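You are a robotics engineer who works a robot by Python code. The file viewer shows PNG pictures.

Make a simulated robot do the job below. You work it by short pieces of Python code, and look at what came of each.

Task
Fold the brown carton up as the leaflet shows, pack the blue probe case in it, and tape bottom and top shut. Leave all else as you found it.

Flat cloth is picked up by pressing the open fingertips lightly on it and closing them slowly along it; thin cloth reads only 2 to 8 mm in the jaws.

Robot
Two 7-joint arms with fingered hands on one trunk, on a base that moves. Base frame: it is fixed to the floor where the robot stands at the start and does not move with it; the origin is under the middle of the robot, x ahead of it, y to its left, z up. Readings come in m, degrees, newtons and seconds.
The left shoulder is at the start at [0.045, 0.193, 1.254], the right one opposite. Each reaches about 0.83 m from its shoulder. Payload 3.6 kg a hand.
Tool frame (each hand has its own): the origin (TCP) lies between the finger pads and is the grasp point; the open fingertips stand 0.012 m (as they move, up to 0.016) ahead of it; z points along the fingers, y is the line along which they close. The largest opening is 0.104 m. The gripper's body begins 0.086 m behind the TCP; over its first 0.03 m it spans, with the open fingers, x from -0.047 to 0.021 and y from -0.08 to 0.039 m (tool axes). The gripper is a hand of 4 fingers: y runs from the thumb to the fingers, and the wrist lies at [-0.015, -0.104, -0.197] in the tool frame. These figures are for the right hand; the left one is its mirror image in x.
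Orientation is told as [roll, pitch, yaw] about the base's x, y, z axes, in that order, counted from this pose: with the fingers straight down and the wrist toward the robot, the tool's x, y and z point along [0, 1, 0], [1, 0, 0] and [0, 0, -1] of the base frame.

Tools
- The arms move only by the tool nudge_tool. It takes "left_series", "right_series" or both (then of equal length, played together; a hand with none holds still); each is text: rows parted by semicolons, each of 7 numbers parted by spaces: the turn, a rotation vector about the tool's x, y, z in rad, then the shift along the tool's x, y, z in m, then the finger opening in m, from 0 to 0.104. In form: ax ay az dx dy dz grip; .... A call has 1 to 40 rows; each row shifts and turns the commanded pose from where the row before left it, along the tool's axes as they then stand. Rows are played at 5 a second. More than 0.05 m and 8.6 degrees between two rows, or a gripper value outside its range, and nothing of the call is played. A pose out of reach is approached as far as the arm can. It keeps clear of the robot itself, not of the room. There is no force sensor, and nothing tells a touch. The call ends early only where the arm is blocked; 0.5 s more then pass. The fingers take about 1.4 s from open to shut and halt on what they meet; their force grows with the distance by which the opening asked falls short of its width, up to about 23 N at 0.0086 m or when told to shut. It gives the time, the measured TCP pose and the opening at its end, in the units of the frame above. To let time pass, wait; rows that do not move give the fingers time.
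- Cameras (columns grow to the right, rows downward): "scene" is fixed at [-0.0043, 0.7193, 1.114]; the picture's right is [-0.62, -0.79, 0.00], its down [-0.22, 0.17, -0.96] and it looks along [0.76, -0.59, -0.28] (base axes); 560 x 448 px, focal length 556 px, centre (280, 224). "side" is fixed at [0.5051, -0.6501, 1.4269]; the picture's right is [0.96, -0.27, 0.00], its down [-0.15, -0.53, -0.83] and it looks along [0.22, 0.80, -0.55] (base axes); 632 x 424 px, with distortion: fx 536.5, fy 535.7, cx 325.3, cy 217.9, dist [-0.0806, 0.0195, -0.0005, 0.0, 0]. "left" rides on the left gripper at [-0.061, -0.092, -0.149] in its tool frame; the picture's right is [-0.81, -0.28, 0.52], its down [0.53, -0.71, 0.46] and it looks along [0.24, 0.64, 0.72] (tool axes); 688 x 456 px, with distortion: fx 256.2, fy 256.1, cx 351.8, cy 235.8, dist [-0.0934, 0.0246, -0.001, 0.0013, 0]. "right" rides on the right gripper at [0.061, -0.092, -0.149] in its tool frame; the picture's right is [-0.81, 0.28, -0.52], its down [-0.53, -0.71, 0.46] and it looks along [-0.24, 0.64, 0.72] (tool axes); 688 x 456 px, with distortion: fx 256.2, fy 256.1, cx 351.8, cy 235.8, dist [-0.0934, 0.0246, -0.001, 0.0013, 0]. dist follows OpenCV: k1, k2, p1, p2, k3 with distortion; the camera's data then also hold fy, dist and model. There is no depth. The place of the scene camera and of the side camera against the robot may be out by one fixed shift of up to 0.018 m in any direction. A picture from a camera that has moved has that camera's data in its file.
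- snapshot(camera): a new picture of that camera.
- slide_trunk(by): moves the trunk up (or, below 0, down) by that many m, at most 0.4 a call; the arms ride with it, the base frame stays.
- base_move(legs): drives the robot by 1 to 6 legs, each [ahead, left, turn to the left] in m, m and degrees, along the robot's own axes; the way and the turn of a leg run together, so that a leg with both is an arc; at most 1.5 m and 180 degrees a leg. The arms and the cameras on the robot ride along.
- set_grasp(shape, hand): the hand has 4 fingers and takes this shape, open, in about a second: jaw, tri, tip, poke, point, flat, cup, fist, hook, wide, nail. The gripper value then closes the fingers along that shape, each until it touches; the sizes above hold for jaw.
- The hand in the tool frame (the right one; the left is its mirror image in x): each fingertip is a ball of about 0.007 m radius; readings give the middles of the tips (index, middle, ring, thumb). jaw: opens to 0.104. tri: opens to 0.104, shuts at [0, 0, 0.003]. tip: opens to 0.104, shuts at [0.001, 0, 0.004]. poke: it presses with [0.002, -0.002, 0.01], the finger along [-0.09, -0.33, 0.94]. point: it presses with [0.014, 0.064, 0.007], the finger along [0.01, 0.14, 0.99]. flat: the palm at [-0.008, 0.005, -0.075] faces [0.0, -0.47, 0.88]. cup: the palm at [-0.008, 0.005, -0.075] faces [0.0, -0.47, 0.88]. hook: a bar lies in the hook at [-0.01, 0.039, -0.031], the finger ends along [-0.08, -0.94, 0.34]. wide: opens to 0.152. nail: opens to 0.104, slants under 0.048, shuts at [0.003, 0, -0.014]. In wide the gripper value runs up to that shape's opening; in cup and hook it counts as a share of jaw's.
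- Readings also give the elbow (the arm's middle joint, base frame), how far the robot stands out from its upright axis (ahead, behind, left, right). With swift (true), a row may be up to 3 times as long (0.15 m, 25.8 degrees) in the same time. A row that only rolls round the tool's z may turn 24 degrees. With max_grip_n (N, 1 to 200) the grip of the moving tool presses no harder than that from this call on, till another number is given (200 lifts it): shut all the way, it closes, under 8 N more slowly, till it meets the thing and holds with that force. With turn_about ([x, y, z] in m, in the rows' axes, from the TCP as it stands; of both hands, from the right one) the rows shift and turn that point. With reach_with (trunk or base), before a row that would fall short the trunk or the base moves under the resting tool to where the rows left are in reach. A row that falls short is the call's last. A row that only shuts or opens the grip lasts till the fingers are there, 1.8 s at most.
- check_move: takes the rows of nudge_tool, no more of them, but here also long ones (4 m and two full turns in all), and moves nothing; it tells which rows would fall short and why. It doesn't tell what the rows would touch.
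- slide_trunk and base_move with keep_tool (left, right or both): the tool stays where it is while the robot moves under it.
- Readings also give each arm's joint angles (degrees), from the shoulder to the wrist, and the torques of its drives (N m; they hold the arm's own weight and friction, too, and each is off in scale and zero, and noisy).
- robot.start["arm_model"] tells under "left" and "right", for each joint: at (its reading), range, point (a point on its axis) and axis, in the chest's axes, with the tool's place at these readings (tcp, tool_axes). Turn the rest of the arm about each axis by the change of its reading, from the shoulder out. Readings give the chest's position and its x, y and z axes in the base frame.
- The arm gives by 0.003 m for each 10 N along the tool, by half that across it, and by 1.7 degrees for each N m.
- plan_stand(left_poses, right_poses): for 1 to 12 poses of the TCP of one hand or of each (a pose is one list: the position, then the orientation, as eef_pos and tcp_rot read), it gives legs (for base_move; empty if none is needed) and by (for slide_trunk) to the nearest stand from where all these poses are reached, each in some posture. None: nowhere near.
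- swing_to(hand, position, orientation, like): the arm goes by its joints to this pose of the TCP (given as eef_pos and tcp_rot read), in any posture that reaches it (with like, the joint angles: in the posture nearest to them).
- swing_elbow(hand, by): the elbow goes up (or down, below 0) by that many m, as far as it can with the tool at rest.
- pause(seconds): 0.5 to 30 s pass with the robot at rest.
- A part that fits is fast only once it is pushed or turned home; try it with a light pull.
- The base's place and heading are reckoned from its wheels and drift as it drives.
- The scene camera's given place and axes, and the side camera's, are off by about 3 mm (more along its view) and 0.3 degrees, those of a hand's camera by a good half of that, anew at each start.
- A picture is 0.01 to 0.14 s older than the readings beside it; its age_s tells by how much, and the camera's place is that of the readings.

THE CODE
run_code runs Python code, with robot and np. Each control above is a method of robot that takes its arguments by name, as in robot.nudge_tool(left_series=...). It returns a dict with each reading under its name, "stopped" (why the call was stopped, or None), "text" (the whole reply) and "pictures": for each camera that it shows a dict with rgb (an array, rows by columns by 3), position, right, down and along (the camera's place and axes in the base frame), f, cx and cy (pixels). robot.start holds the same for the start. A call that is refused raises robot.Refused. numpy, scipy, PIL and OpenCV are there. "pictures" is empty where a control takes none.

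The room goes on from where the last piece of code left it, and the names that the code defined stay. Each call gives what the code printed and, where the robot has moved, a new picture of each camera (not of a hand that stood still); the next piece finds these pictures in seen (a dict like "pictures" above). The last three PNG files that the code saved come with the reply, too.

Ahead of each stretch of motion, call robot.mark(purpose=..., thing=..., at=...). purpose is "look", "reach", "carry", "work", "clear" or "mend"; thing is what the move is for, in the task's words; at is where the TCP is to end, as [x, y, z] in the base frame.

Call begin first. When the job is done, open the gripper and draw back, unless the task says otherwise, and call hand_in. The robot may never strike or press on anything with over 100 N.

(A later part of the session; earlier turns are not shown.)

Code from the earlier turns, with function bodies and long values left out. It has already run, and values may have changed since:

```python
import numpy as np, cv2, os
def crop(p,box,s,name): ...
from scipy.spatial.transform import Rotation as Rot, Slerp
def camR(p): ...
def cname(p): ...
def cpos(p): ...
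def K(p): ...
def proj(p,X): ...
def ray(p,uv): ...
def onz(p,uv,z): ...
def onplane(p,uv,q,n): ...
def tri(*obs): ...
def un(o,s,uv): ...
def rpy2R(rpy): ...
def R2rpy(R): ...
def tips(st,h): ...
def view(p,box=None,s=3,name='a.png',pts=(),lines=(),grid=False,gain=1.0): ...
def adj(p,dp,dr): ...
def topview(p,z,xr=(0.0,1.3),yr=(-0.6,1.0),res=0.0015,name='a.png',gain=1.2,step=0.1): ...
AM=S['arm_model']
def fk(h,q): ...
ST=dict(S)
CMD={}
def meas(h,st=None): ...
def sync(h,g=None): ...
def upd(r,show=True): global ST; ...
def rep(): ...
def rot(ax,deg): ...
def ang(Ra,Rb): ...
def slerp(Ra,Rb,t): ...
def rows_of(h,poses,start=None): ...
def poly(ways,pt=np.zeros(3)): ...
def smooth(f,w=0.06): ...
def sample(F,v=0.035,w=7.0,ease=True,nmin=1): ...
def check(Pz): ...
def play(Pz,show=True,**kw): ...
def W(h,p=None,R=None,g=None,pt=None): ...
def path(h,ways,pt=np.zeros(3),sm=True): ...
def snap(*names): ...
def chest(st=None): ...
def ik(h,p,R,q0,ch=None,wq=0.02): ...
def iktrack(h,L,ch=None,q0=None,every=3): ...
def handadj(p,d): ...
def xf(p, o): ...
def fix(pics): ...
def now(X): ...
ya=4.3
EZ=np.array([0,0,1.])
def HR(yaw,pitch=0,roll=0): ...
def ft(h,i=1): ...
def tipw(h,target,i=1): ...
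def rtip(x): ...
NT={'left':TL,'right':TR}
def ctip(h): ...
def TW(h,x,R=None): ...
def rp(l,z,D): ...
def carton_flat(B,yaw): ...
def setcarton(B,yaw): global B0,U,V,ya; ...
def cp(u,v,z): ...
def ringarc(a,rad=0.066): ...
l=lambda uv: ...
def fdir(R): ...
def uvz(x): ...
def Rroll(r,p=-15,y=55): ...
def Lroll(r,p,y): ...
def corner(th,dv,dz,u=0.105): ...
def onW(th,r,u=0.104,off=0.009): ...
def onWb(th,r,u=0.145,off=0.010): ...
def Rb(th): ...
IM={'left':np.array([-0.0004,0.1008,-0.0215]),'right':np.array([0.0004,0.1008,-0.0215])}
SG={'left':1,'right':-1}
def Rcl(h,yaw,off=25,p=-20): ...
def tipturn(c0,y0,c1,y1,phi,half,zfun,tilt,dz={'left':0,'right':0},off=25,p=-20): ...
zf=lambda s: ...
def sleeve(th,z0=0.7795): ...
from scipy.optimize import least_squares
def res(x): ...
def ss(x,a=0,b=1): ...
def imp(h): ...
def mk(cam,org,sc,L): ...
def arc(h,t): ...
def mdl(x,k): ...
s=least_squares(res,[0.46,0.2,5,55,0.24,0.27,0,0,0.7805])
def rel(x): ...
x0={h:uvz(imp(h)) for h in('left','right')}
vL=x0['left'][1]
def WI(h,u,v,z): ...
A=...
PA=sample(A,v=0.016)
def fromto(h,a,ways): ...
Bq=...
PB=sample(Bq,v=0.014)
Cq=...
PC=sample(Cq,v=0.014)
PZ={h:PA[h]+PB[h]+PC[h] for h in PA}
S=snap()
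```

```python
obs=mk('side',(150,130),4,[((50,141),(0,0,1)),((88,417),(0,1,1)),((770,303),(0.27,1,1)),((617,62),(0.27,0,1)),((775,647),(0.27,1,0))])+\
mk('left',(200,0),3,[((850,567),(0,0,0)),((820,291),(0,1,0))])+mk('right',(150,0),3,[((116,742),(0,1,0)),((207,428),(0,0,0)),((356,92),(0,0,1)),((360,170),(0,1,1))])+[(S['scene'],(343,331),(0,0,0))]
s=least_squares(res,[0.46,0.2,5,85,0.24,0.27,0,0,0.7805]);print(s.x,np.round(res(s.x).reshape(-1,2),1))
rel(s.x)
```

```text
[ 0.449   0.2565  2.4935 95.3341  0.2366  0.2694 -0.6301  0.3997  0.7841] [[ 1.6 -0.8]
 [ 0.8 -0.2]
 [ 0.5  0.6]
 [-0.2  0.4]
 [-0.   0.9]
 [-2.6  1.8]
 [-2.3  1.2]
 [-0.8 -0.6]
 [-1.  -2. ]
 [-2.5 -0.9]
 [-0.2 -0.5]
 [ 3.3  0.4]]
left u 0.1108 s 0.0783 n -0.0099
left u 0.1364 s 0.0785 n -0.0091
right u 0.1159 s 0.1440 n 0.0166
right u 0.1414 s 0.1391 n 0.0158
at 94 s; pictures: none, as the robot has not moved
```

```python
print(AM['left']['range'],AM['right']['range']);print(chest());print({k:ST[k] for k in ST if 'stand' in k or 'base' in k or 'trunk' in k})
TN3=np.array([0.921,0.39,0]);TT3=np.array([-0.39,0.921,0])
def nt(n,t,z=0): return TN3*n+TT3*t+EZ*z
ch0=chest();base0=np.array([0.164,0.043,0]);hd0=10.1
def chest_at(bx,hd,dz=0):
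    Y=rot('z',hd-hd0);return bx+Y@(ch0[0]-base0)+EZ*dz,Y@ch0[1]
def gunpose(roller,tdir,al,thumb=1,gp=(0.078,0.19)):
    a=np.radians(al);t=tdir*np.cos(a)-EZ*np.sin(a);up=EZ*np.cos(a)+tdir*np.sin(a);hub=np.cross(up,t)
    hd=0.6*t+0.8*up;pp=-0.8*t+0.6*up
    z=-hub;y=-pp*thumb;x=np.cross(y,z)
    return roller+gp[0]*t+gp[1]*up,np.stack([x,y,z],1)
def tapepath(c,yaw,thumb=1,ztop=0.965):
    td=rot('z',yaw)@[0,1,0];c=np.array([c[0],c[1],0])
    return [gunpose(c+td*a+EZ*(ztop+b),td,al,thumb) for a,b,al in[(-0.135,-0.045,-15),(-0.135,0,-10),(-0.12,0.015,0),(-0.04,0.015,5),(0.04,0.015,10),(0.12,0.015,25),(0.135,0,45),(0.135,-0.045,60)]]
rgL=np.array(AM['left']['range'],float)
def ikm(h,p,R,q0,ch,wq=0.05):
    c,C=ch;pl=C.T@(p-c);Rl=C.T@R;rg=np.array(AM[h]['range'],float);q0=np.clip(q0,rg[:,0]+1,rg[:,1]-1)
    def f(q):
        a,b,pts=fk(h,q)
        m=np.maximum(0,20-np.minimum(q-rg[:,0],rg[:,1]-q))
        return np.concatenate([(a-pl)*1000,Rot.from_matrix(Rl.T@b).as_rotvec()*300,(q-q0)*wq,m*0.15])
    s_=least_squares(f,q0,bounds=(rg[:,0],rg[:,1]));e=f(s_.x)
    return s_.x,np.linalg.norm(e[:6]),fk(h,s_.x)[2]@C.T+c
def study(cn,ct,yaw,bn,bt,hd,thumb,verbose=False):
    ch=chest_at(nt(bn,bt),hd);Pp=tapepath(nt(cn,ct),yaw,thumb);best=None
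    for q0 in([40,30,-20,80,0,0,0],[40,40,-20,80,90,-50,-90],[40,40,-20,80,-90,50,90],[40,40,-20,80,90,50,-90],[40,40,-20,80,-90,-50,90]):
        q=np.array(q0,float);out=[]
        for p,R in Pp[::-1]:
            q,e,pts=ikm('left',p,R,q,ch);out.append((q,e,pts))
        mg=min(np.minimum(o[0]-rgL[:,0],rgL[:,1]-o[0]).min() for o in out);em=max(o[1] for o in out)
        sc=mg-em*2
        if best is None or sc>best[0]: best=(sc,mg,em,out[::-1])
    if verbose:
        for q,e,pts in best[3]: print(np.round(q),'%.1f'%e,'elb',np.round(ch[1].T@(pts[3]-ch[0]),2),'wr',np.round(ch[1].T@(pts[5]-ch[0]),2))
    return best[:3]
import time;t0=time.time()
for args in[(0.58,-0.08,5,0.168,-0.024,10.1,1),(0.58,-0.08,5,0.168,-0.024,10.1,-1),(0.58,-0.08,10,0.08,-0.2,23,1),(0.58,-0.08,10,0.08,-0.2,23,-1)]:
    print(args,study(*args,verbose=True))
print(time.time()-t0)
```

```text
[[-66.0, 170.0], [-23.0, 147.0], [-147.0, 147.0], [2.0, 144.0], [-164.0, 164.0], [-115.0, 115.0], [-172.0, 172.0]] [[-66.0, 170.0], [-23.0, 147.0], [-147.0, 147.0], [2.0, 144.0], [-164.0, 164.0], [-115.0, 115.0], [-172.0, 172.0]]
(array([0.1895, 0.0484, 1.2596]), array([[ 0.9306, -0.175 ,  0.3214],
       [ 0.1654,  0.9846,  0.0571],
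       [-0.3265,  0.    ,  0.9452]]))
{'trunk travel left (down, up)': [-0.479, 0.057], 'stands out': [0.483, 0.26, 0.498, 0.456]}
[ 135.  -23. -120.  113. -108.  115.   87.] 20.2 elb [0.23 0.05 0.19] wr [ 0.2  -0.14 -0.03]
[ 147.  -23. -117.  116.  -99.  109.   91.] 0.2 elb [0.18 0.05 0.22] wr [ 0.18 -0.14  0.  ]
[ 151.  -14. -118.  128. -102.  101.  100.] 0.1 elb [0.18 0.09 0.25] wr [ 0.18 -0.08  0.02]
[ 150.    3. -127.  144. -115.  100.  106.] 0.1 elb [0.19 0.19 0.26] wr [0.19 0.02 0.03]
[ 138.   31. -129.  144. -136.  105.   89.] 41.7 elb [0.22 0.33 0.2 ] wr [0.24 0.09 0.03]
[ 132.   86. -127.  144. -159.   70.   55.] 32.6 elb [0.07 0.5  0.02] wr [0.25 0.28 0.02]
[ 127.  102. -132.  137. -160.   43.   57.] 0.3 elb [-0.    0.5  -0.04] wr [ 0.24  0.35 -0.04]
[ 130.   99. -147.  122. -164.   19.   70.] 19.3 elb [ 0.01  0.5  -0.04] wr [ 0.27  0.4  -0.1 ]
(0.58, -0.08, 5, 0.168, -0.024, 10.1, 1) (np.float64(-83.3782473453193), np.float64(3.552713678800501e-15), np.float64(41.68912367265965))
[  83.   30. -105.  137.  130.   71. -157.] 0.1 elb [ 0.3   0.32 -0.04] wr [ 0.23  0.05 -0.09]
[  76.   34.  -92.  143.  133.   65. -161.] 0.2 elb [ 0.29  0.35 -0.07] wr [ 0.22  0.06 -0.06]
[  51.   42.  -69.  144.  124.   48. -154.] 2.5 elb [ 0.22  0.38 -0.15] wr [ 0.23  0.1  -0.07]
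[  34.   61.  -50.  144.  105.   37. -120.] 3.4 elb [ 0.13  0.46 -0.13] wr [ 0.25  0.2  -0.08]
[ 19.  81. -38. 138.  84.  49. -81.] 0.1 elb [ 0.06  0.5  -0.06] wr [ 0.26  0.29 -0.09]
[ 12.  89. -39. 119.  75.  72. -46.] 0.0 elb [ 0.05  0.5  -0.02] wr [ 0.28  0.39 -0.14]
[ 12.  73. -40. 101.  71.  78. -24.] 0.0 elb [ 0.06  0.48 -0.1 ] wr [ 0.31  0.41 -0.23]
[ 16.  55. -43.  79.  66.  83.  -5.] 0.1 elb [ 0.1   0.44 -0.18] wr [ 0.35  0.39 -0.32]
(0.58, -0.08, 5, 0.168, -0.024, 10.1, -1) (np.float64(-6.735188659114114), np.float64(2.842170943040401e-14), np.float64(3.3675943295570714))
[ 139.  -11. -134.  124.   55. -105.  -93.] 0.1 elb [0.24 0.11 0.21] wr [ 0.26 -0.04 -0.03]
[ 145.   -2. -130.  129.   56. -101.  -95.] 0.0 elb [0.21 0.16 0.25] wr [ 0.25 -0.02  0.02]
[ 138.   18. -124.  135.   44. -103. -102.] 0.1 elb [0.23 0.26 0.22] wr [0.25 0.03 0.05]
[ 128.   47. -118.  139.   25.  -96. -121.] 0.1 elb [0.21 0.4  0.13] wr [0.27 0.13 0.05]
[ 130.   68. -121.  135.   21.  -75. -131.] 0.1 elb [0.14 0.47 0.08] wr [0.29 0.23 0.06]
[ 131.   84. -123.  118.   33.  -43. -144.] 0.1 elb [0.07 0.5  0.03] wr [0.33 0.37 0.06]
[ 126.   83. -129.  100.   60.  -17. -157.] 0.5 elb [0.08 0.5  0.02] wr [0.37 0.45 0.01]
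[ 103.   74. -122.   81.    7.   10.  -91.] 0.4 elb [0.13 0.49 0.01] wr [ 0.41  0.49 -0.08]
(0.58, -0.08, 10, 0.08, -0.2, 23, 1) (np.float64(3.7776795106152257), np.float64(4.835185317807543), np.float64(0.5287529035961586))
[ 38.  42. -43. 130. -21. -12.  -8.] 0.0 elb [ 0.19  0.39 -0.18] wr [ 0.32  0.16 -0.06]
[ 41.  45. -39. 133. -16. -14.  -3.] 0.1 elb [ 0.19  0.4  -0.16] wr [ 0.31  0.17 -0.03]
[ 30.  43. -25. 130. -16.  -3.   4.] 0.1 elb [ 0.16  0.4  -0.19] wr [ 0.32  0.21 -0.04]
[ 21.  47.  -8. 121. -10.  14.  10.] 0.0 elb [ 0.13  0.42 -0.19] wr [ 0.35  0.3  -0.04]
[ 20.  50.  -0. 106.  -5.  30.  15.] 0.0 elb [ 0.11  0.43 -0.18] wr [ 0.37  0.39 -0.05]
[26. 49. -1. 79.  3. 50. 24.] 0.0 elb [ 0.14  0.43 -0.17] wr [ 0.41  0.49 -0.1 ]
[35. 42. -6. 55.  9. 63. 33.] 0.1 elb [ 0.18  0.4  -0.18] wr [ 0.45  0.51 -0.18]
[ 52.  31. -13.  13.  10.  83.  42.] 8.3 elb [ 0.25  0.35 -0.15] wr [ 0.47  0.49 -0.27]
(0.58, -0.08, 10, 0.08, -0.2, 23, -1) (np.float64(-5.981274829869172), np.float64(10.693980792058142), np.float64(8.337627810963657))
19.513588190078735
at 94 s; pictures: none, as the robot has not moved
```

```python
xL=imp('left');xR=imp('right');print(uvz(xL),uvz(xR))
y0=2.8;Y0=rot('z',y0)
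# right fingers slide down to 20 mm over the left ones
xR2=xL+Y0@np.array([0.0,-0.2598,0.021])
print(uvz(xR2))
Cq={'left':path('left',[W('left',xL,Rcl('left',y0),pt=IM['left'])],pt=IM['left']),'right':path('right',[W('right',xR2,Rcl('right',y0),pt=IM['right'])],pt=IM['right'])}
PC=sample(Cq,v=0.016)
c0=(xL+xR2)/2;print(c0)
h0=c0[2]-0.7795;h1=0.147
zf=lambda s:0.7795+h1*np.sin(s*np.pi/2)+h0*np.cos(s*np.pi/2)+0.016*np.sin(np.pi*s)**0.7+0.006*s if 0<s<1 else (0.7795+h0 if s<=0 else 0.7795+h1+0.006)
for (cn,ct,y1,tilt) in[(0.585,-0.13,14,32),(0.585,-0.16,16,32),(0.585,-0.19,18,32),(0.585,-0.16,16,42)]:
    F=tipturn(c0,y0,nt(cn,ct),y1,90,0.1299,zf,tilt,dz={'left':-0.0105,'right':0.0105})
    PT=sample(F,v=0.03,w=7.5)
    PZ={h:PC[h]+PT[h] for h in PC}
    print(cn,ct,y1,tilt);check(PZ);iktrack('left',PZ['left'],every=40);iktrack('right',PZ['right'],every=8)
```

```text
[0.122  0.0287 0.861 ] [0.122  0.2877 0.927 ]
[0.1166 0.2885 0.882 ]
[0.5786 0.1529 0.8715]
0.585 -0.13 14 32
19 rows; check: every row is in reach
left fingertips at the last pose, as now bent (base frame): [[0.546, 0.231, 0.946], [0.547, 0.231, 0.92], [0.535, 0.244, 0.904], [0.532, 0.258, 0.99]]
right fingertips at the last pose, as now bent (base frame): [[0.633, -0.014, 0.948], [0.627, -0.013, 0.921], [0.621, -0.03, 0.907], [0.629, -0.045, 0.991]]
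left 0 [ 25.  44. -13.  81. 103. -66. -87.] err 0.0 elbow [0.19 0.46 1.03] wrist [0.46 0.51 0.96]
left 18 [ 22.  58. -21. 104. 126. -65.  15.] err 0.0 elbow [0.16 0.5  1.08] wrist [0.44 0.46 1.03]
right 0 [   6.   37.   -1.  116. -101.   57.  126.] err 0.0 elbow [ 0.25 -0.33  1.  ] wrist [ 0.51 -0.22  1.01]
right 8 [ 19.  43.  -3. 108. -85.  75. 151.] err 0.0 elbow [ 0.31 -0.34  1.02] wrist [ 0.57 -0.24  1.06]
right 16 [ 53.  65. -56.  90. -38.  68. 172.] err 0.0 elbow [ 0.39 -0.39  1.14] wrist [ 0.63 -0.27  1.04]
right 18 [ 74.  65. -85.  84. -26.  68. 172.] err 0.0 elbow [ 0.42 -0.38  1.16] wrist [ 0.65 -0.27  1.03]
0.585 -0.16 16 32
19 rows; check: every row is in reach
left fingertips at the last pose, as now bent (base frame): [[0.553, 0.202, 0.946], [0.555, 0.202, 0.92], [0.542, 0.214, 0.904], [0.538, 0.228, 0.99]]
right fingertips at the last pose, as now bent (base frame): [[0.649, -0.04, 0.948], [0.643, -0.039, 0.921], [0.637, -0.057, 0.907], [0.646, -0.071, 0.991]]
left 0 [ 25.  44. -13.  81. 103. -66. -87.] err 0.0 elbow [0.19 0.46 1.03] wrist [0.46 0.51 0.96]
left 18 [ 22.  56. -23. 108. 121. -60.  20.] err 0.0 elbow [0.17 0.5  1.07] wrist [0.44 0.43 1.03]
right 0 [   6.   37.   -1.  116. -101.   57.  126.] err 0.0 elbow [ 0.25 -0.33  1.  ] wrist [ 0.51 -0.22  1.01]
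right 8 [ 20.  43.  -3. 106. -84.  77. 150.] err 0.0 elbow [ 0.31 -0.34  1.03] wrist [ 0.58 -0.25  1.06]
right 16 [ 51.  61. -47.  81. -42.  79. 172.] err 0.0 elbow [ 0.39 -0.38  1.12] wrist [ 0.66 -0.3   1.04]
right 18 [ 71.  62. -77.  75. -29.  78. 172.] err 0.0 elbow [ 0.42 -0.37  1.15] wrist [ 0.67 -0.29  1.03]
0.585 -0.19 18 32
19 rows; check: every row is in reach
left fingertips at the last pose, as now bent (base frame): [[0.561, 0.173, 0.946], [0.562, 0.173, 0.92], [0.55, 0.185, 0.904], [0.545, 0.198, 0.99]]
right fingertips at the last pose, as now bent (base frame): [[0.665, -0.066, 0.948], [0.659, -0.065, 0.921], [0.654, -0.083, 0.907], [0.663, -0.097, 0.991]]
left 0 [ 25.  44. -13.  81. 103. -66. -87.] err 0.0 elbow [0.19 0.46 1.03] wrist [0.46 0.51 0.96]
left 18 [ 22.  53. -25. 112. 115. -55.  26.] err 0.0 elbow [0.17 0.49 1.06] wrist [0.44 0.4  1.03]
right 0 [   6.   37.   -1.  116. -101.   57.  126.] err 0.0 elbow [ 0.25 -0.33  1.  ] wrist [ 0.51 -0.22  1.01]
right 8 [ 21.  44.  -3. 104. -83.  78. 148.] err 0.0 elbow [ 0.31 -0.34  1.03] wrist [ 0.59 -0.25  1.06]
right 16 [ 50.  56. -37.  71. -49.  91. 172.] err 0.0 elbow [ 0.4  -0.36  1.1 ] wrist [ 0.68 -0.32  1.04]
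right 18 [ 67.  57. -67.  64. -36.  89. 172.] err 0.0 elbow [ 0.43 -0.36  1.14] wrist [ 0.7  -0.32  1.03]
0.585 -0.16 16 42
20 rows; check: every row is in reach
left fingertips at the last pose, as now bent (base frame): [[0.554, 0.202, 0.946], [0.555, 0.202, 0.92], [0.54, 0.212, 0.904], [0.534, 0.225, 0.99]]
right fingertips at the last pose, as now bent (base frame): [[0.649, -0.041, 0.948], [0.643, -0.039, 0.921], [0.635, -0.055, 0.907], [0.64, -0.071, 0.991]]
left 0 [ 25.  44. -13.  81. 103. -66. -87.] err 0.0 elbow [0.19 0.46 1.03] wrist [0.46 0.51 0.96]
left 19 [ 13.  59. -21. 117. 118. -44.  25.] err 0.0 elbow [0.14 0.5  1.08] wrist [0.41 0.41 1.03]
right 0 [   6.   37.   -1.  116. -101.   57.  126.] err 0.0 elbow [ 0.25 -0.33  1.  ] wrist [ 0.51 -0.22  1.01]
right 8 [ 17.  42.  -2. 107. -84.  74. 148.] err 0.0 elbow [ 0.3  -0.34  1.02] wrist [ 0.57 -0.25  1.05]
right 16 [ 31.  61. -27.  92. -45.  69. 172.] err 0.0 elbow [ 0.35 -0.39  1.1 ] wrist [ 0.61 -0.3   1.03]
right 19 [ 69.  69. -81.  87. -23.  63. 172.] err 0.0 elbow [ 0.4  -0.4   1.17] wrist [ 0.63 -0.29  1.03]
at 94 s; pictures: scene, side
```

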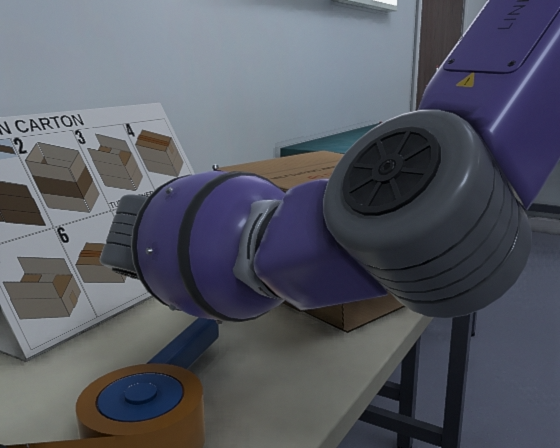

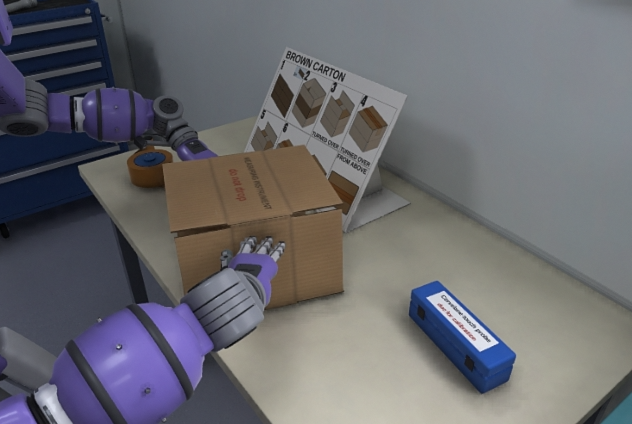

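```python
def tipturn2(c0,y0,c1,y1,phi,half,zfun,tilt,dz,pre):
    F={}
    for h in('left','right'):
        def f(s,h=h):
            e=s*s*(3-2*s);yw=y0+(y1-y0)*e;Y=rot('z',yw);ph=phi*s
            Rb_=Y@rot('y',ph)
            c=c0*(1-e)+c1*e;c=np.array([c[0],c[1],zfun(s)])
            x=c+Rb_@np.array([0,SG[h]*half,dz[h]])
            R=Rb_@rot('y',pre[h])@rot('x',-SG[h]*tilt[h]*e)@Rcl(h,0)
            return x-R@IM[h],R,0.104
        F[h]=f
    return F
xR2=xL+Y0@np.array([0.0,-0.2598,0.023]);c0=(xL+xR2)/2;h0=c0[2]-0.7795
F=tipturn2(c0,y0,nt(0.585,-0.15),15,90,0.1299,zf,{'left':20,'right':22},{'left':-0.0115,'right':0.0115},{'left':0,'right':-32})
Cq={h:path(h,[F[h](0)],pt=IM[h]) for h in F}
PC=sample(Cq,v=0.016,w=7)
PT=sample(F,v=0.03,w=7.5)
PZ={h:PC[h]+PT[h] for h in PC}
print(len(PC['left']),len(PT['left']))
check(PZ);iktrack('left',PZ['left'],every=4);iktrack('right',PZ['right'],every=3)
```

```text
6 14
20 rows; check: every row is in reach
left fingertips at the last pose, as now bent (base frame): [[0.551, 0.212, 0.946], [0.552, 0.212, 0.92], [0.543, 0.227, 0.904], [0.542, 0.241, 0.99]]
right fingertips at the last pose, as now bent (base frame): [[0.636, -0.033, 0.947], [0.645, -0.029, 0.922], [0.65, -0.045, 0.906], [0.617, -0.07, 0.981]]
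left 0 [ 25.  44. -13.  81. 103. -66. -87.] err 0.0 elbow [0.19 0.46 1.03] wrist [0.46 0.51 0.96]
left 4 [ 26.  43. -14.  80. 103. -67. -87.] err 0.0 elbow [0.19 0.46 1.03] wrist [0.47 0.51 0.96]
left 8 [ 31.  50. -17.  88. 104. -75. -61.] err 0.0 elbow [0.2  0.48 1.06] wrist [0.49 0.51 1.02]
left 12 [ 33.  54. -20.  96. 112. -80. -27.] err 0.0 elbow [0.2  0.5  1.07] wrist [0.49 0.49 1.06]
left 16 [ 31.  55. -23. 101. 119. -76.   1.] err 0.0 elbow [0.2  0.5  1.07] wrist [0.48 0.46 1.05]
left 19 [ 34.  52. -28.  95. 122. -79.  14.] err 0.0 elbow [0.21 0.49 1.06] wrist [0.5  0.46 1.03]
right 0 [   4.   37.   -0.  116. -101.   55.  123.] err 0.0 elbow [ 0.24 -0.33  1.  ] wrist [ 0.51 -0.22  1.01]
right 3 [ -1.  28.   2. 110. -93.  44.  90.] err 0.0 elbow [ 0.2  -0.29  0.98] wrist [ 0.48 -0.22  0.95]
right 6 [ -2.  24.   4. 108. -89.  44.  78.] err 0.0 elbow [ 0.19 -0.28  0.98] wrist [ 0.47 -0.22  0.93]
right 9 [  5.  36.   4. 114. -92.  56. 115.] err 0.0 elbow [ 0.24 -0.33  1.  ] wrist [ 0.52 -0.24  1.02]
right 12 [ 17.  42.   1. 104. -80.  71. 130.] err 0.0 elbow [ 0.3  -0.34  1.02] wrist [ 0.58 -0.26  1.04]
right 15 [ 27.  44.  -5.  92. -72.  82. 142.] err 0.0 elbow [ 0.34 -0.34  1.03] wrist [ 0.62 -0.28  1.04]
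right 18 [ 35.  43. -12.  79. -70.  92. 155.] err 0.0 elbow [ 0.37 -0.33  1.04] wrist [ 0.66 -0.29  1.02]
right 19 [ 37.  43. -14.  77. -70.  93. 157.] err 0.0 elbow [ 0.37 -0.32  1.04] wrist [ 0.66 -0.29  1.01]
at 94 s; pictures: scene, side
```

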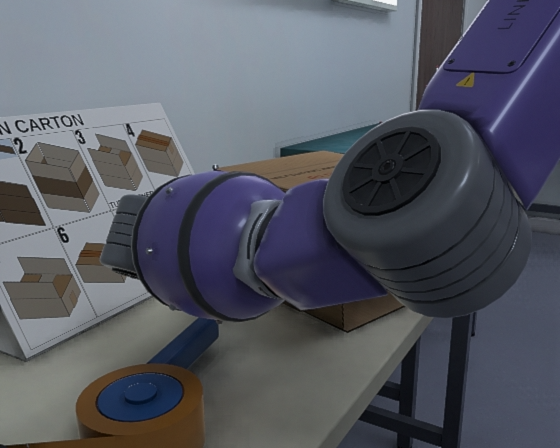

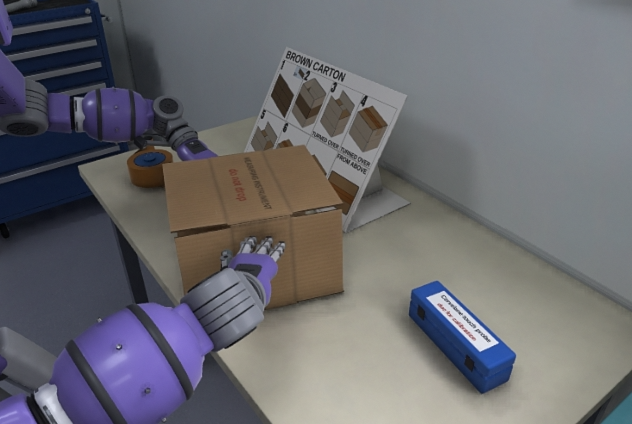

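```python
robot.mark(purpose='reach',thing='brown carton',at=[float(x) for x in PC['right'][-1][0]])
r=play(PC)
for h in('left','right'): print(h,np.round([uvz(x) for x in tips(ST,h)],4))
S=snap()
view(S['side'],(150,130,430,360),4,'a.png',gain=1.3)
view(S['left'],(150,0,550,330),3,'b.png',gain=1.3)
view(S['right'],(100,0,600,330),2,'c.png',gain=1.3)
```

```text
t 96.1
left [0.5323 0.361  0.8064] [ -0.2 -20.2 -61.7] err mm [0.5 0.9 0.1] deg [-0.3  0.1  0.4] gap 0.0961 q [25.7, 43.3, -13.6, 79.4, 103.1, -67.2, -87.4]
right [ 0.5845 -0.0569  0.8192] [-33.8 -30.8  82.2] err mm [-2.3 -0.7  0.9] deg [ 0.7 -0.2 -0.3] gap 0.0 q [-2.1, 22.5, 3.2, 104.4, -83.0, 42.2, 67.2]
left [[ 0.1112  0.0274  0.8617]
 [ 0.1353  0.0283  0.8606]
 [ 0.1522  0.0102  0.8629]
 [ 0.0667 -0.0035  0.8699]]
right [[0.1027 0.2896 0.8835]
 [0.1247 0.2894 0.8936]
 [0.1382 0.309  0.8969]
 [0.0615 0.317  0.8626]]
at 96 s; pictures: scene, right, side, a.png, b.png, c.png
```

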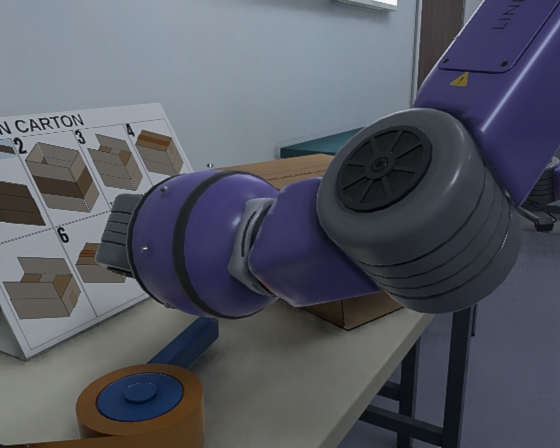

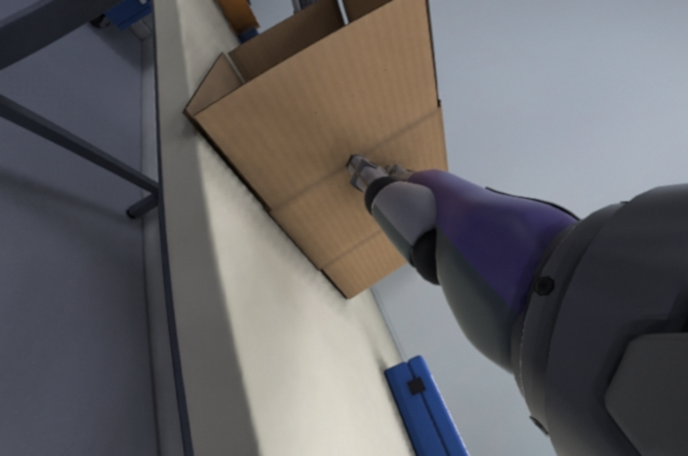

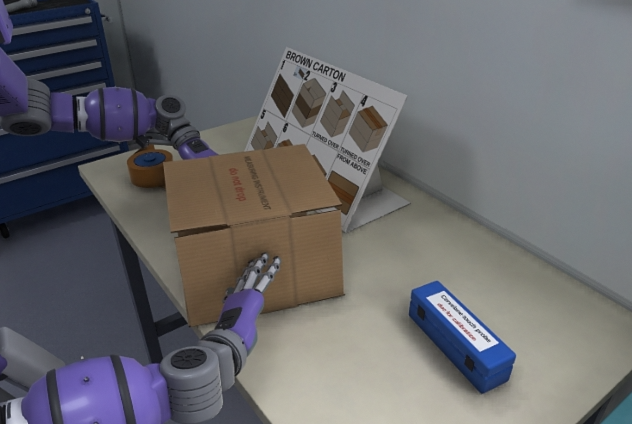

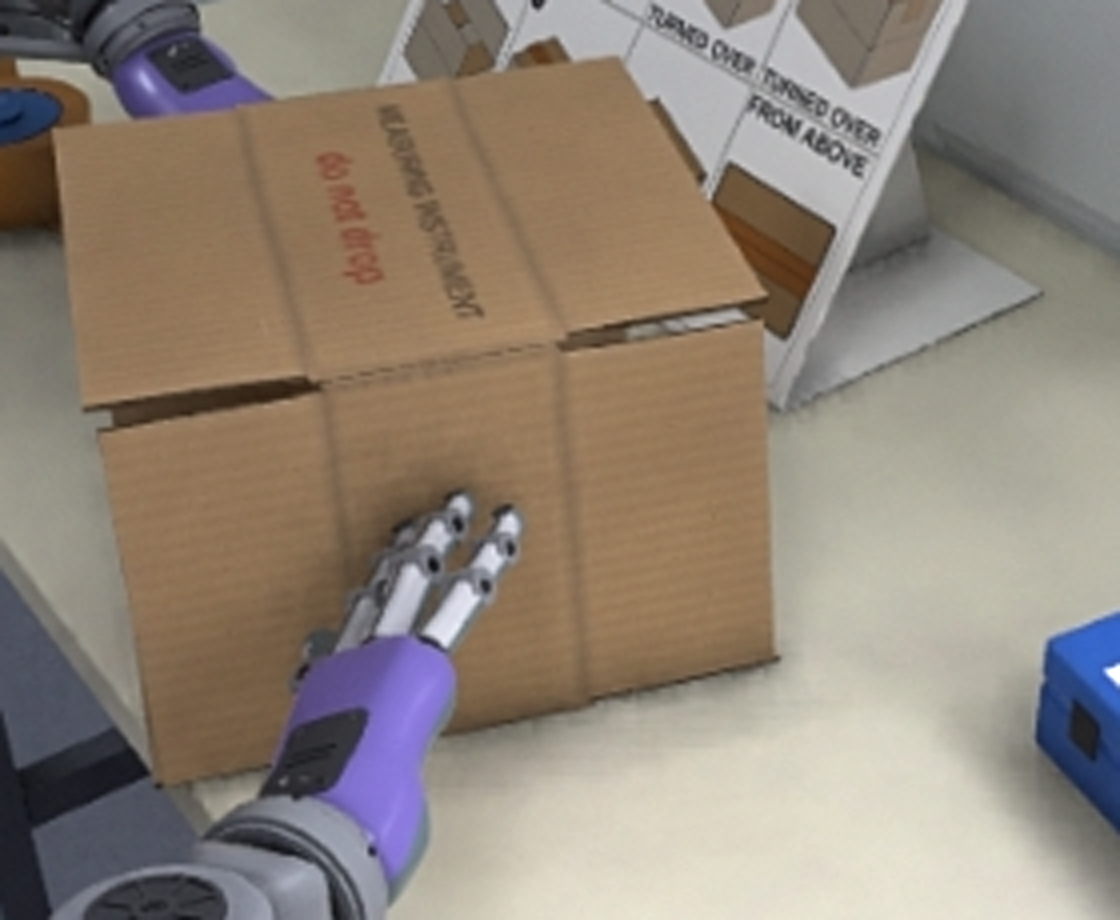

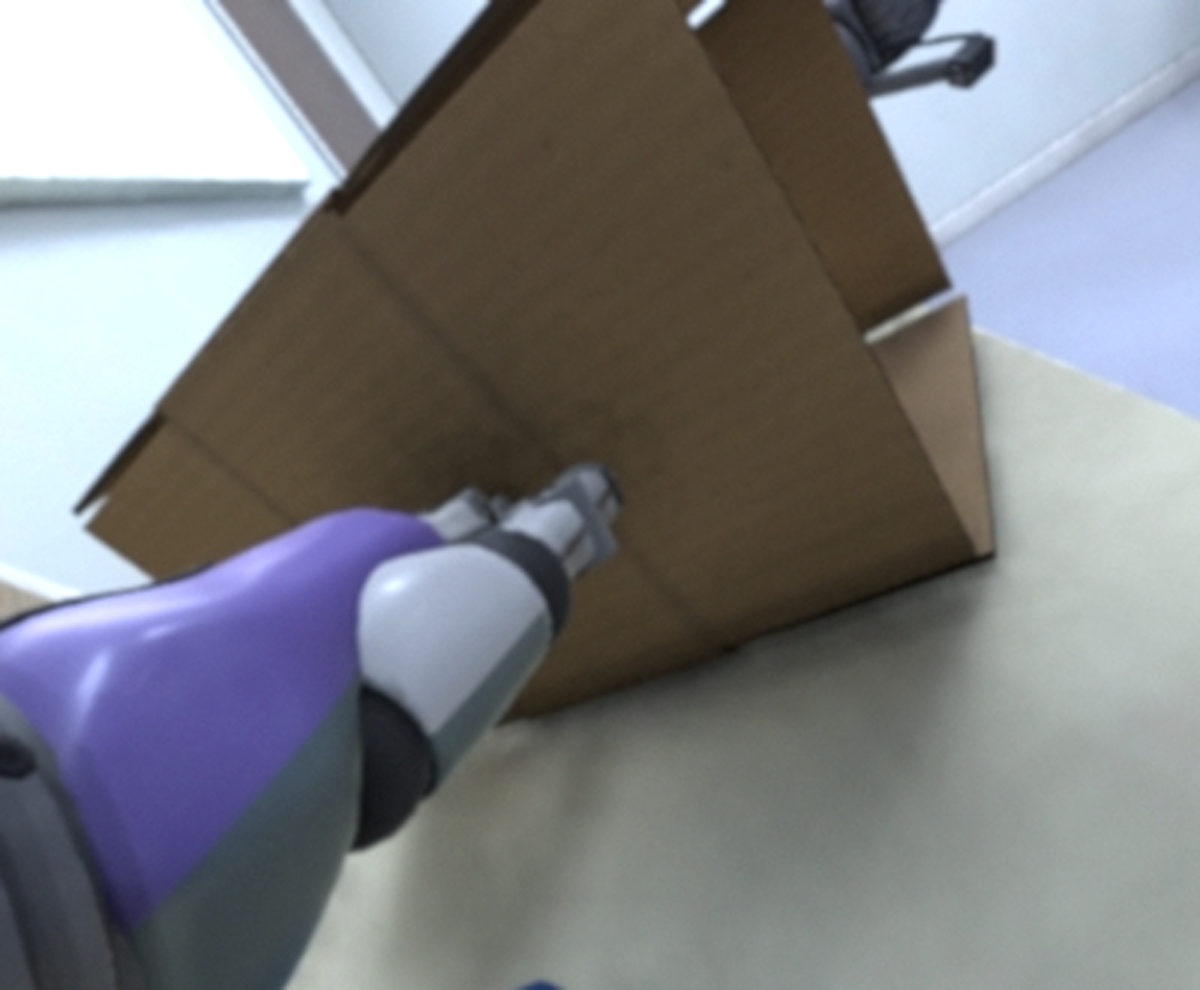

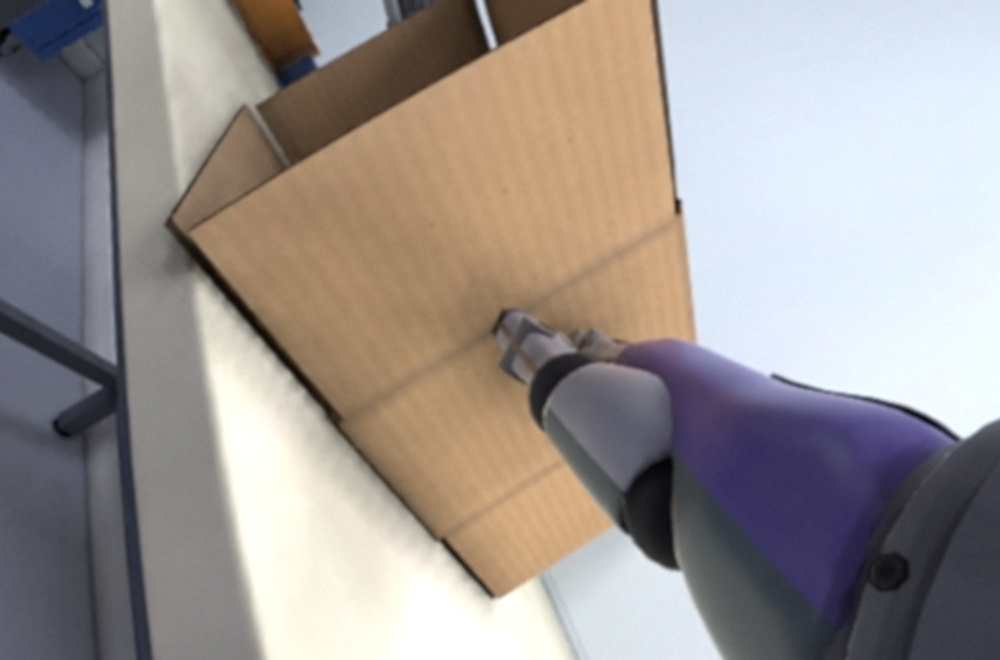

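```python
robot.mark(purpose='carry',thing='brown carton',at=[float(x) for x in PT['right'][-1][0]])
r=play(PT)
for h in('left','right'): print(h,np.round(tips(ST,h),4))
```

```text
t 99.4
left [0.4622 0.2449 0.9704] [-81.2  23.5 -32.9] err mm [-0.1 -1.2  1.3] deg [-0.1  0.2  0.3] gap 0.0 q [33.9, 51.8, -27.3, 94.8, 122.3, -79.3, 14.2]
right [ 0.571  -0.1065  0.923 ] [58.5  0.3 56. ] err mm [-0.2 -0.1  2.1] deg [-0.3  0.2 -0.4] gap 0.0958 q [37.2, 45.3, -17.4, 77.2, -67.2, 90.4, 156.4]
left [[0.5532 0.2122 0.9463]
 [0.5527 0.2101 0.9205]
 [0.5437 0.2268 0.9048]
 [0.5424 0.2413 0.9905]]
right [[ 0.6363 -0.0351  0.9446]
 [ 0.648  -0.0312  0.9228]
 [ 0.6519 -0.0472  0.9052]
 [ 0.6187 -0.0699  0.9805]]
at 99 s; pictures: scene, right, left, side
```

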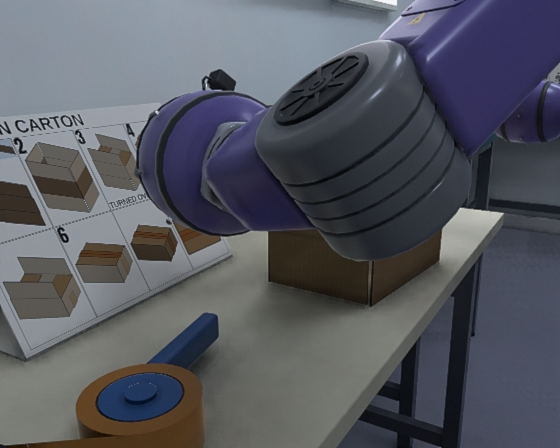

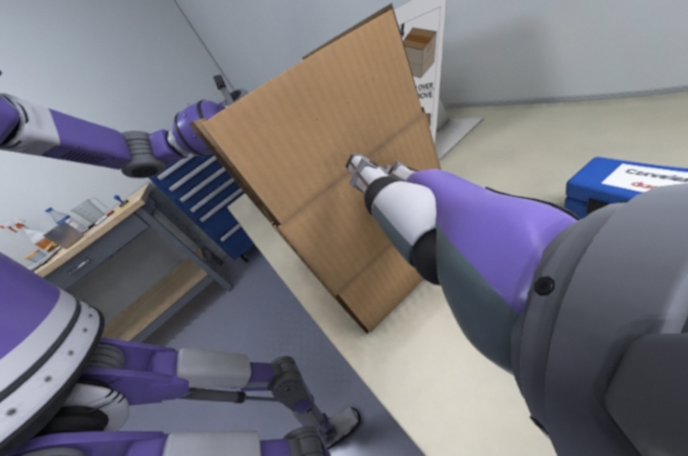

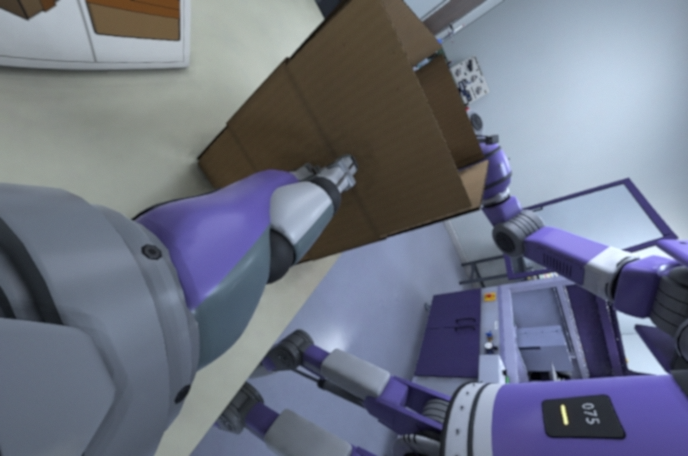

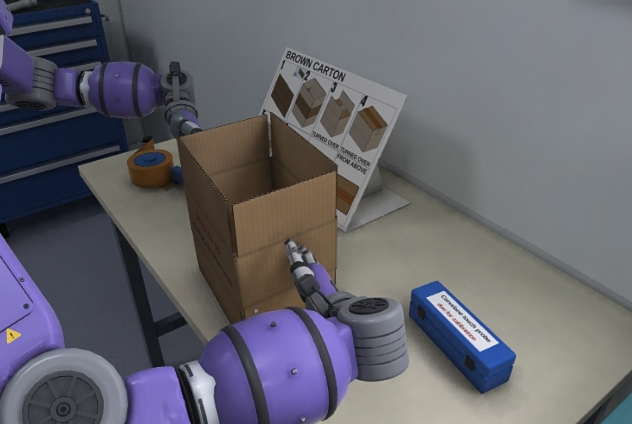

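```python
S=fix(seen)
view(S['side'],(150,90,390,350),4,'a.png',gain=1.3)
view(S['scene'],(240,200,480,330),5,'b.png',gain=1.5)
view(S['right'],(170,0,500,350),3,'c.png',gain=1.2)
```

```text
at 99 s; pictures: a.png, b.png, c.png
```

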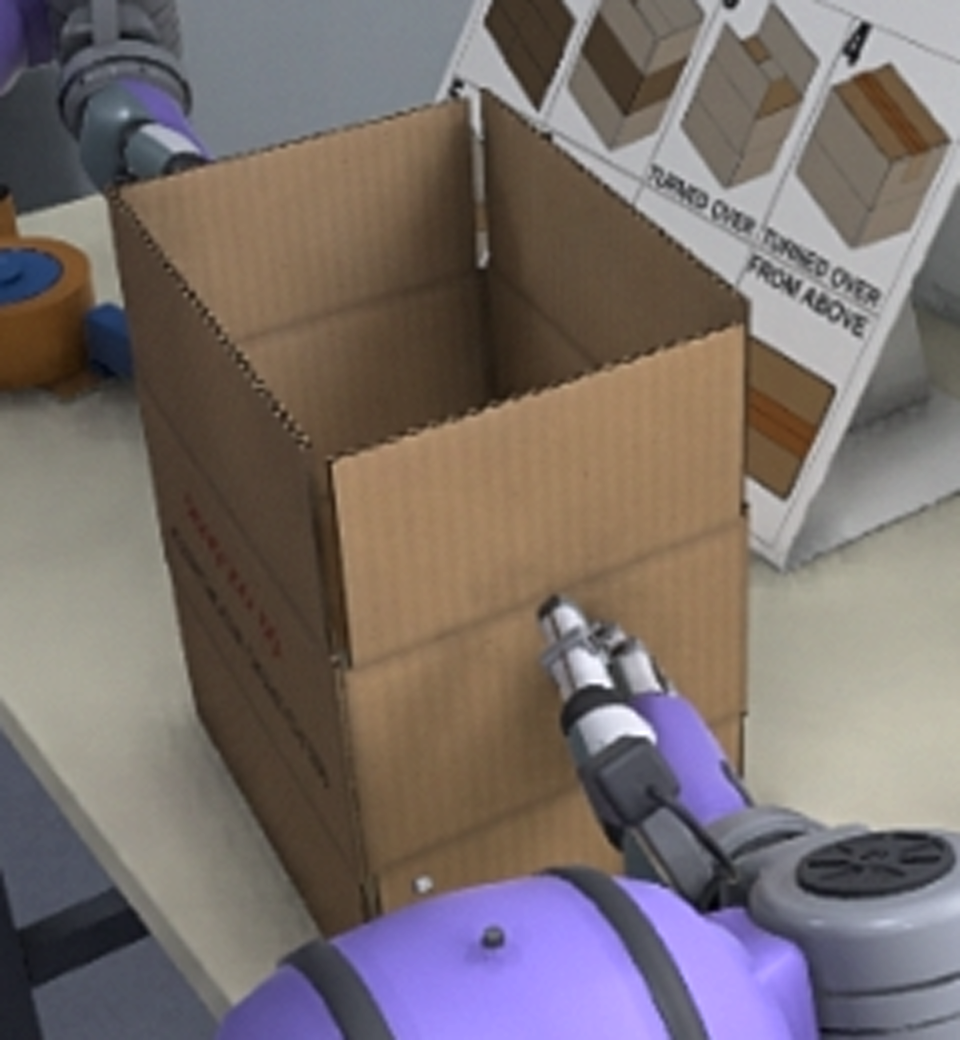

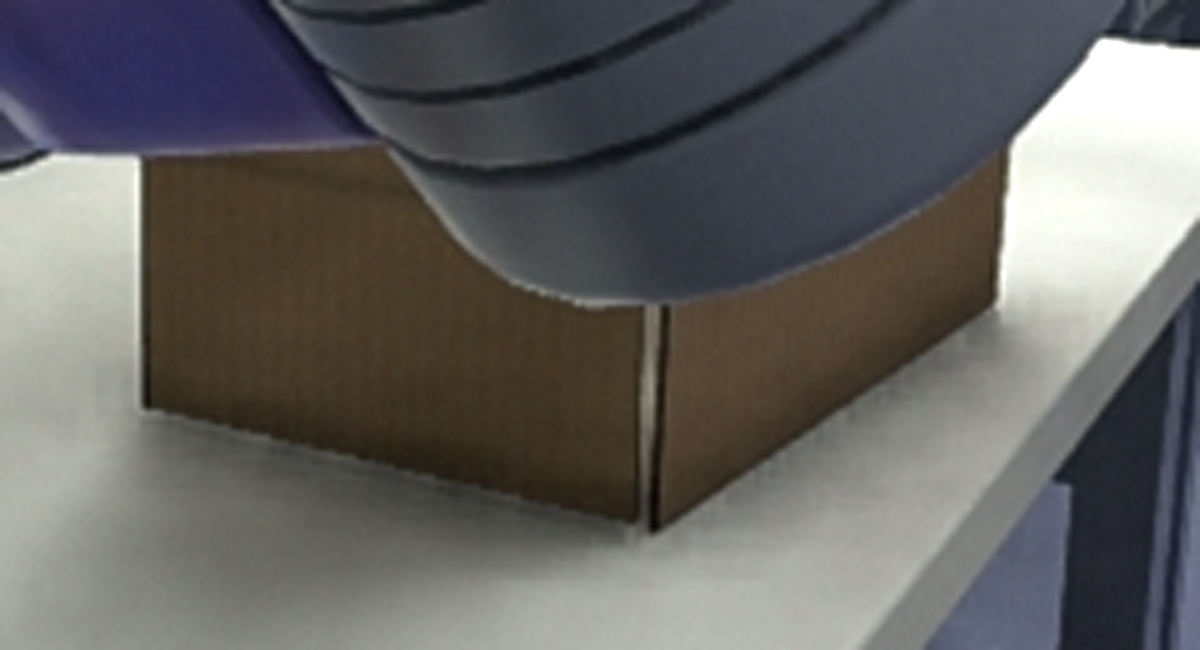

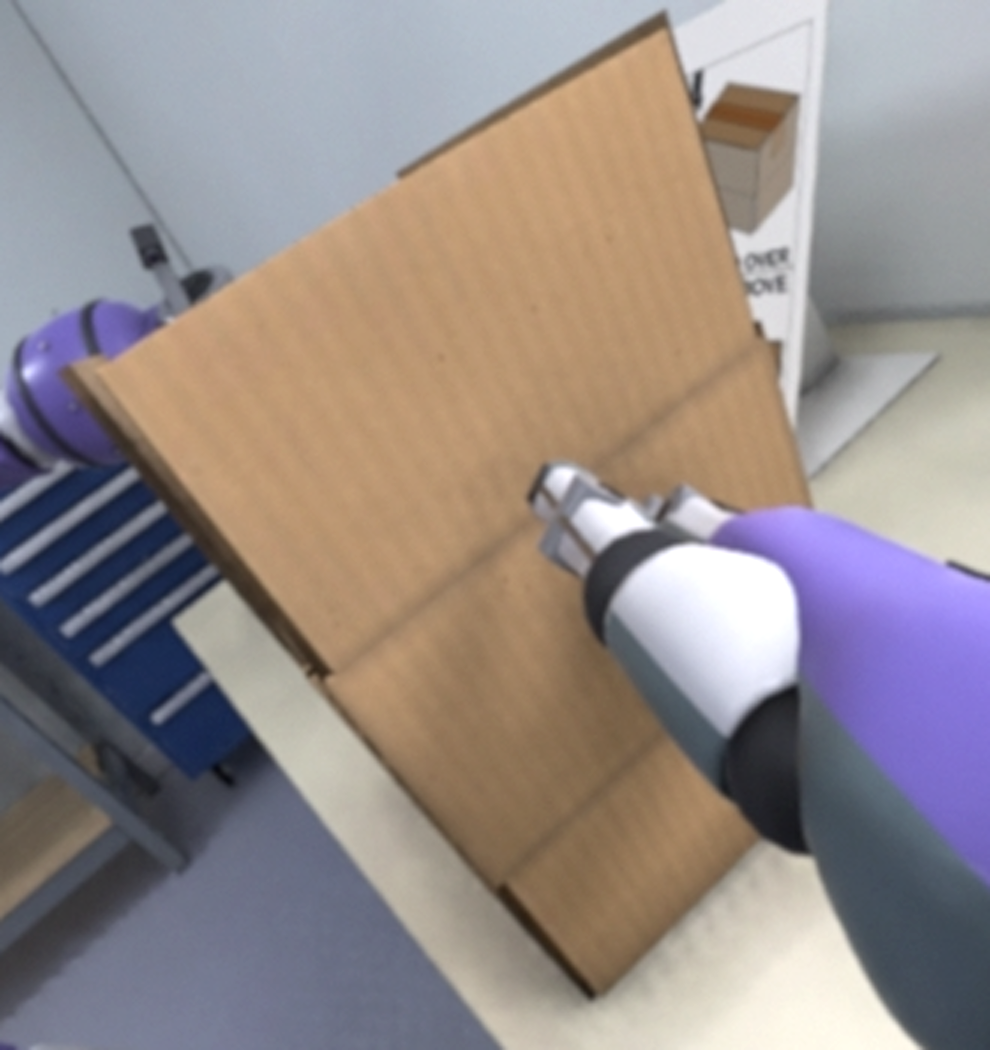

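```python
def um(x,k):
    a,b,z=k;th=np.radians(x[3]);Y=rot('z',x[2])@rot('x',x[5])@rot('y',x[6]);L_,W_=x[7],x[8]
    return np.array([x[0],x[1],x[4]+0.135])+Y@np.array([(b-0.5)*W_*np.sin(th),(0.5-a)*L_-(b-0.5)*W_*np.cos(th),z-0.135])
def ures(x): return np.concatenate([proj(p,um(x,k))-np.array(uv) for p,uv,k in obs]+[[(x[7]-0.242)*300,(x[8]-0.172)*300]])
obs=mk('side',(150,90),4,[((340,660),(1,0,0.185)),((747,508),(1,1,0.185)),((483,266),(0,1,0.185)),((370,880),(1,0,0.085)),((108,188),(0,0,0.27)),((475,93),(0,1,0.27)),((322,455),(1,0,0.27)),((747,310),(1,1,0.27)),((198,715),(0,0,0))])+\
mk('scene',(240,200),5,[((143,406),(0,1,0)),((650,532),(0,0,0)),((997,303),(1,0,0))])+mk('right',(170,0),3,[((315,678),(1,0,0.185)),((778,343),(1,1,0.185)),((499,890),(1,0,0.085)),((592,997),(1,0,0))])
s=least_squares(ures,[0.6,0.09,15,95,0.785,0,0,0.242,0.172]);print(s.x,np.round(ures(s.x)[:-2].reshape(-1,2),1))
print([np.round(um(s.x,(a,b,0)),4) for a in(0,1) for b in(0,1)])
```

```text
[ 0.5947  0.0871 14.1667 94.4595  0.7818 -0.3222  0.0579  0.2401  0.1712] [[ 0.1  2.3]
 [ 1.1  2.2]
 [ 1.7 -0.1]
 [-0.9  0.8]
 [-0.  -0.8]
 [ 1.1 -0. ]
 [-1.6  1.1]
 [ 1.8  2.2]
 [-0.9 -2. ]
 [ 1.6  1.5]
 [ 0.2  1.3]
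 [-0.6  0.3]
 [ 1.4 -1.4]
 [-4.5 -4.1]
 [-0.6 -0.9]
 [ 1.   1.6]]
[array([0.4843, 0.1754, 0.7813]), array([0.6465, 0.2301, 0.781 ]), array([ 0.5431, -0.0574,  0.7826]), array([ 0.7053, -0.0028,  0.7824])]
at 99 s; pictures: none, as the robot has not moved
```

```python
def setbox(c,yaw):
    global KC,ky,KU,KV
    KC=np.array([c[0],c[1],0.]);ky=yaw;KU=rot('z',yaw)@[1,0,0];KV=rot('z',yaw)@[0,1,0]
def kp(x,y,z): return KC+KU*x+KV*y+EZ*z
def kxy(p): d=np.array(p)-KC;return np.array([d@KU,d@KV,d[2]])
setbox(s.x[:2],s.x[2])
ZH=0.7795+0.1815
def foldtip(h,phi,r,xo,half=0.12,zh=None,n=0.0085):
    zh=ZH if zh is None else zh;a=np.radians(phi)
    inw=r*np.sin(a)-n*np.cos(a);up=r*np.cos(a)+n*np.sin(a)
    return kp(xo,SG[h]*(half-inw),zh+up)
YO={'left':-72,'right':75}
XO={'left':0.0,'right':0.02}
dn={h:[W(h,CMD[h][0]-EZ*0.004)] for h in('left','right')}
PA=sample({h:path(h,dn[h]) for h in dn},v=0.004,ease=False)
def fromto(h,a,ways,pt):
    f=poly([a]+ways,pt);return smooth(f,0.35/len(ways)) if len(ways)>1 else f
from scipy.spatial.transform import Slerp
def mixR(Ra,Rb,t): return Slerp([0,1],Rot.from_matrix([Ra,Rb]))(t).as_matrix()
F={}
for h in dn:
    a=PA[h][-1];t0=a[0]+a[1]@NT[h];k0=kxy(t0);R1=HR(ky+YO[h],0)
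    x1=foldtip(h,0,0.062,XO[h])+KV*SG[h]*0.028
    F[h]=fromto(h,a,[W(h,t0+KV*SG[h]*0.022+EZ*0.004,a[1],pt=NT[h]),W(h,(t0+x1)/2+KV*SG[h]*0.026,mixR(a[1],R1,0.5),pt=NT[h]),W(h,x1,R1,pt=NT[h])],NT[h])
PB=sample(F,v=0.025,w=7.5)
def foldF(h,a,pmax,xo,r=0.06,p1=37):
    t0=a[0]+a[1]@NT[h];d0=t0-foldtip(h,0,r,xo)
    def f(s):
        ph=pmax*np.clip((s-0.12)/0.88,0,1);R=HR(ky+YO[h],p1*ss(s,0.1,0.95))
        x=foldtip(h,ph,r,xo)+d0*(1-np.clip(s/0.12,0,1))
        return x-R@NT[h],R,0.104
    return f
PC=sample({h:foldF(h,PB[h][-1],145,XO[h]) for h in dn},v=0.02,w=7)
PZ={h:PA[h]+PB[h]+PC[h] for h in PA}
print(len(PA['left']),len(PB['left']),len(PC['left']))
check(PZ);iktrack('left',PZ['left'],every=4);iktrack('right',PZ['right'],every=4)
for h in dn:
    print(h,[np.round(min(SG[h]*kxy(p+R@np.array(t))[1] for t in ST[h+'_fingertips']),3) for p,R,g in PB[h]])
```

```text
2 14 10
26 rows; check: every row is in reach
left fingertips at the last pose, as now bent (base frame): [[0.553, 0.154, 0.926], [0.575, 0.162, 0.916], [0.592, 0.177, 0.925], [0.52, 0.155, 0.969]]
right fingertips at the last pose, as now bent (base frame): [[0.61, 0.012, 0.928], [0.632, 0.017, 0.919], [0.653, 0.008, 0.926], [0.581, -0.005, 0.971]]
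left 0 [ 34.  52. -27.  94. 122. -80.  14.] err 0.0 elbow [0.21 0.49 1.06] wrist [0.5  0.46 1.02]
left 4 [ 35.  56. -25.  96. 119. -82.   5.] err 0.0 elbow [0.21 0.5  1.08] wrist [0.49 0.48 1.06]
left 8 [ 37.  61. -22. 107. 109. -81.  -9.] err 0.0 elbow [0.2  0.52 1.11] wrist [0.49 0.47 1.12]
left 12 [ 37.  65. -19. 118.  98. -76. -21.] err 0.0 elbow [0.2  0.53 1.13] wrist [0.47 0.44 1.18]
left 16 [ 38.  65. -18. 125.  89. -73. -27.] err 0.0 elbow [0.2  0.53 1.13] wrist [0.45 0.41 1.2 ]
left 20 [ 62.  45. -38. 126.  73. -96.  -7.] err 0.0 elbow [0.31 0.48 1.1 ] wrist [0.5  0.3  1.23]
left 24 [  71.   32.  -55.  113.   64. -112.   -1.] err 0.0 elbow [0.38 0.42 1.1 ] wrist [0.55 0.21 1.19]
left 25 [  70.   33.  -55.  113.   63. -111.   -2.] err 0.0 elbow [0.37 0.43 1.09] wrist [0.55 0.22 1.19]
right 0 [ 37.  45. -18.  76. -67.  91. 155.] err 0.0 elbow [ 0.38 -0.33  1.05] wrist [ 0.66 -0.29  1.01]
right 4 [ 41.  48. -17.  75. -70.  94. 148.] err 0.0 elbow [ 0.39 -0.34  1.06] wrist [ 0.67 -0.31  1.04]
right 8 [ 44.  52. -17.  82. -76.  95. 137.] err 0.0 elbow [ 0.39 -0.35  1.08] wrist [ 0.68 -0.31  1.1 ]
right 12 [ 47.  55. -16.  92. -82.  93. 129.] err 0.0 elbow [ 0.4  -0.36  1.1 ] wrist [ 0.67 -0.29  1.17]
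right 16 [ 49.  56. -15. 100. -86.  91. 126.] err 0.0 elbow [ 0.4  -0.37  1.11] wrist [ 0.65 -0.26  1.2 ]
right 20 [  61.   47.  -30.  110. -101.  100.  145.] err 0.0 elbow [ 0.45 -0.32  1.1 ] wrist [ 0.63 -0.14  1.23]
right 24 [  69.   37.  -48.  105. -118.  111.  153.] err 0.0 elbow [ 0.48 -0.27  1.1 ] wrist [ 0.64 -0.04  1.19]
right 25 [  69.   38.  -48.  105. -118.  110.  151.] err 0.0 elbow [ 0.48 -0.27  1.1 ] wrist [ 0.64 -0.04  1.19]
left [np.float64(0.142), np.float64(0.153), np.float64(0.158), np.float64(0.16), np.float64(0.162), np.float64(0.164), np.float64(0.165), np.float64(0.165), np.float64(0.164), np.float64(0.163), np.float64(0.161), np.float64(0.158), np.float64(0.156), np.float64(0.155)]
right [np.float64(0.139), np.float64(0.15), np.float64(0.155), np.float64(0.158), np.float64(0.161), np.float64(0.163), np.float64(0.164), np.float64(0.165), np.float64(0.164), np.float64(0.163), np.float64(0.161), np.float64(0.159), np.float64(0.158), np.float64(0.157)]
at 99 s; pictures: scene, side
```

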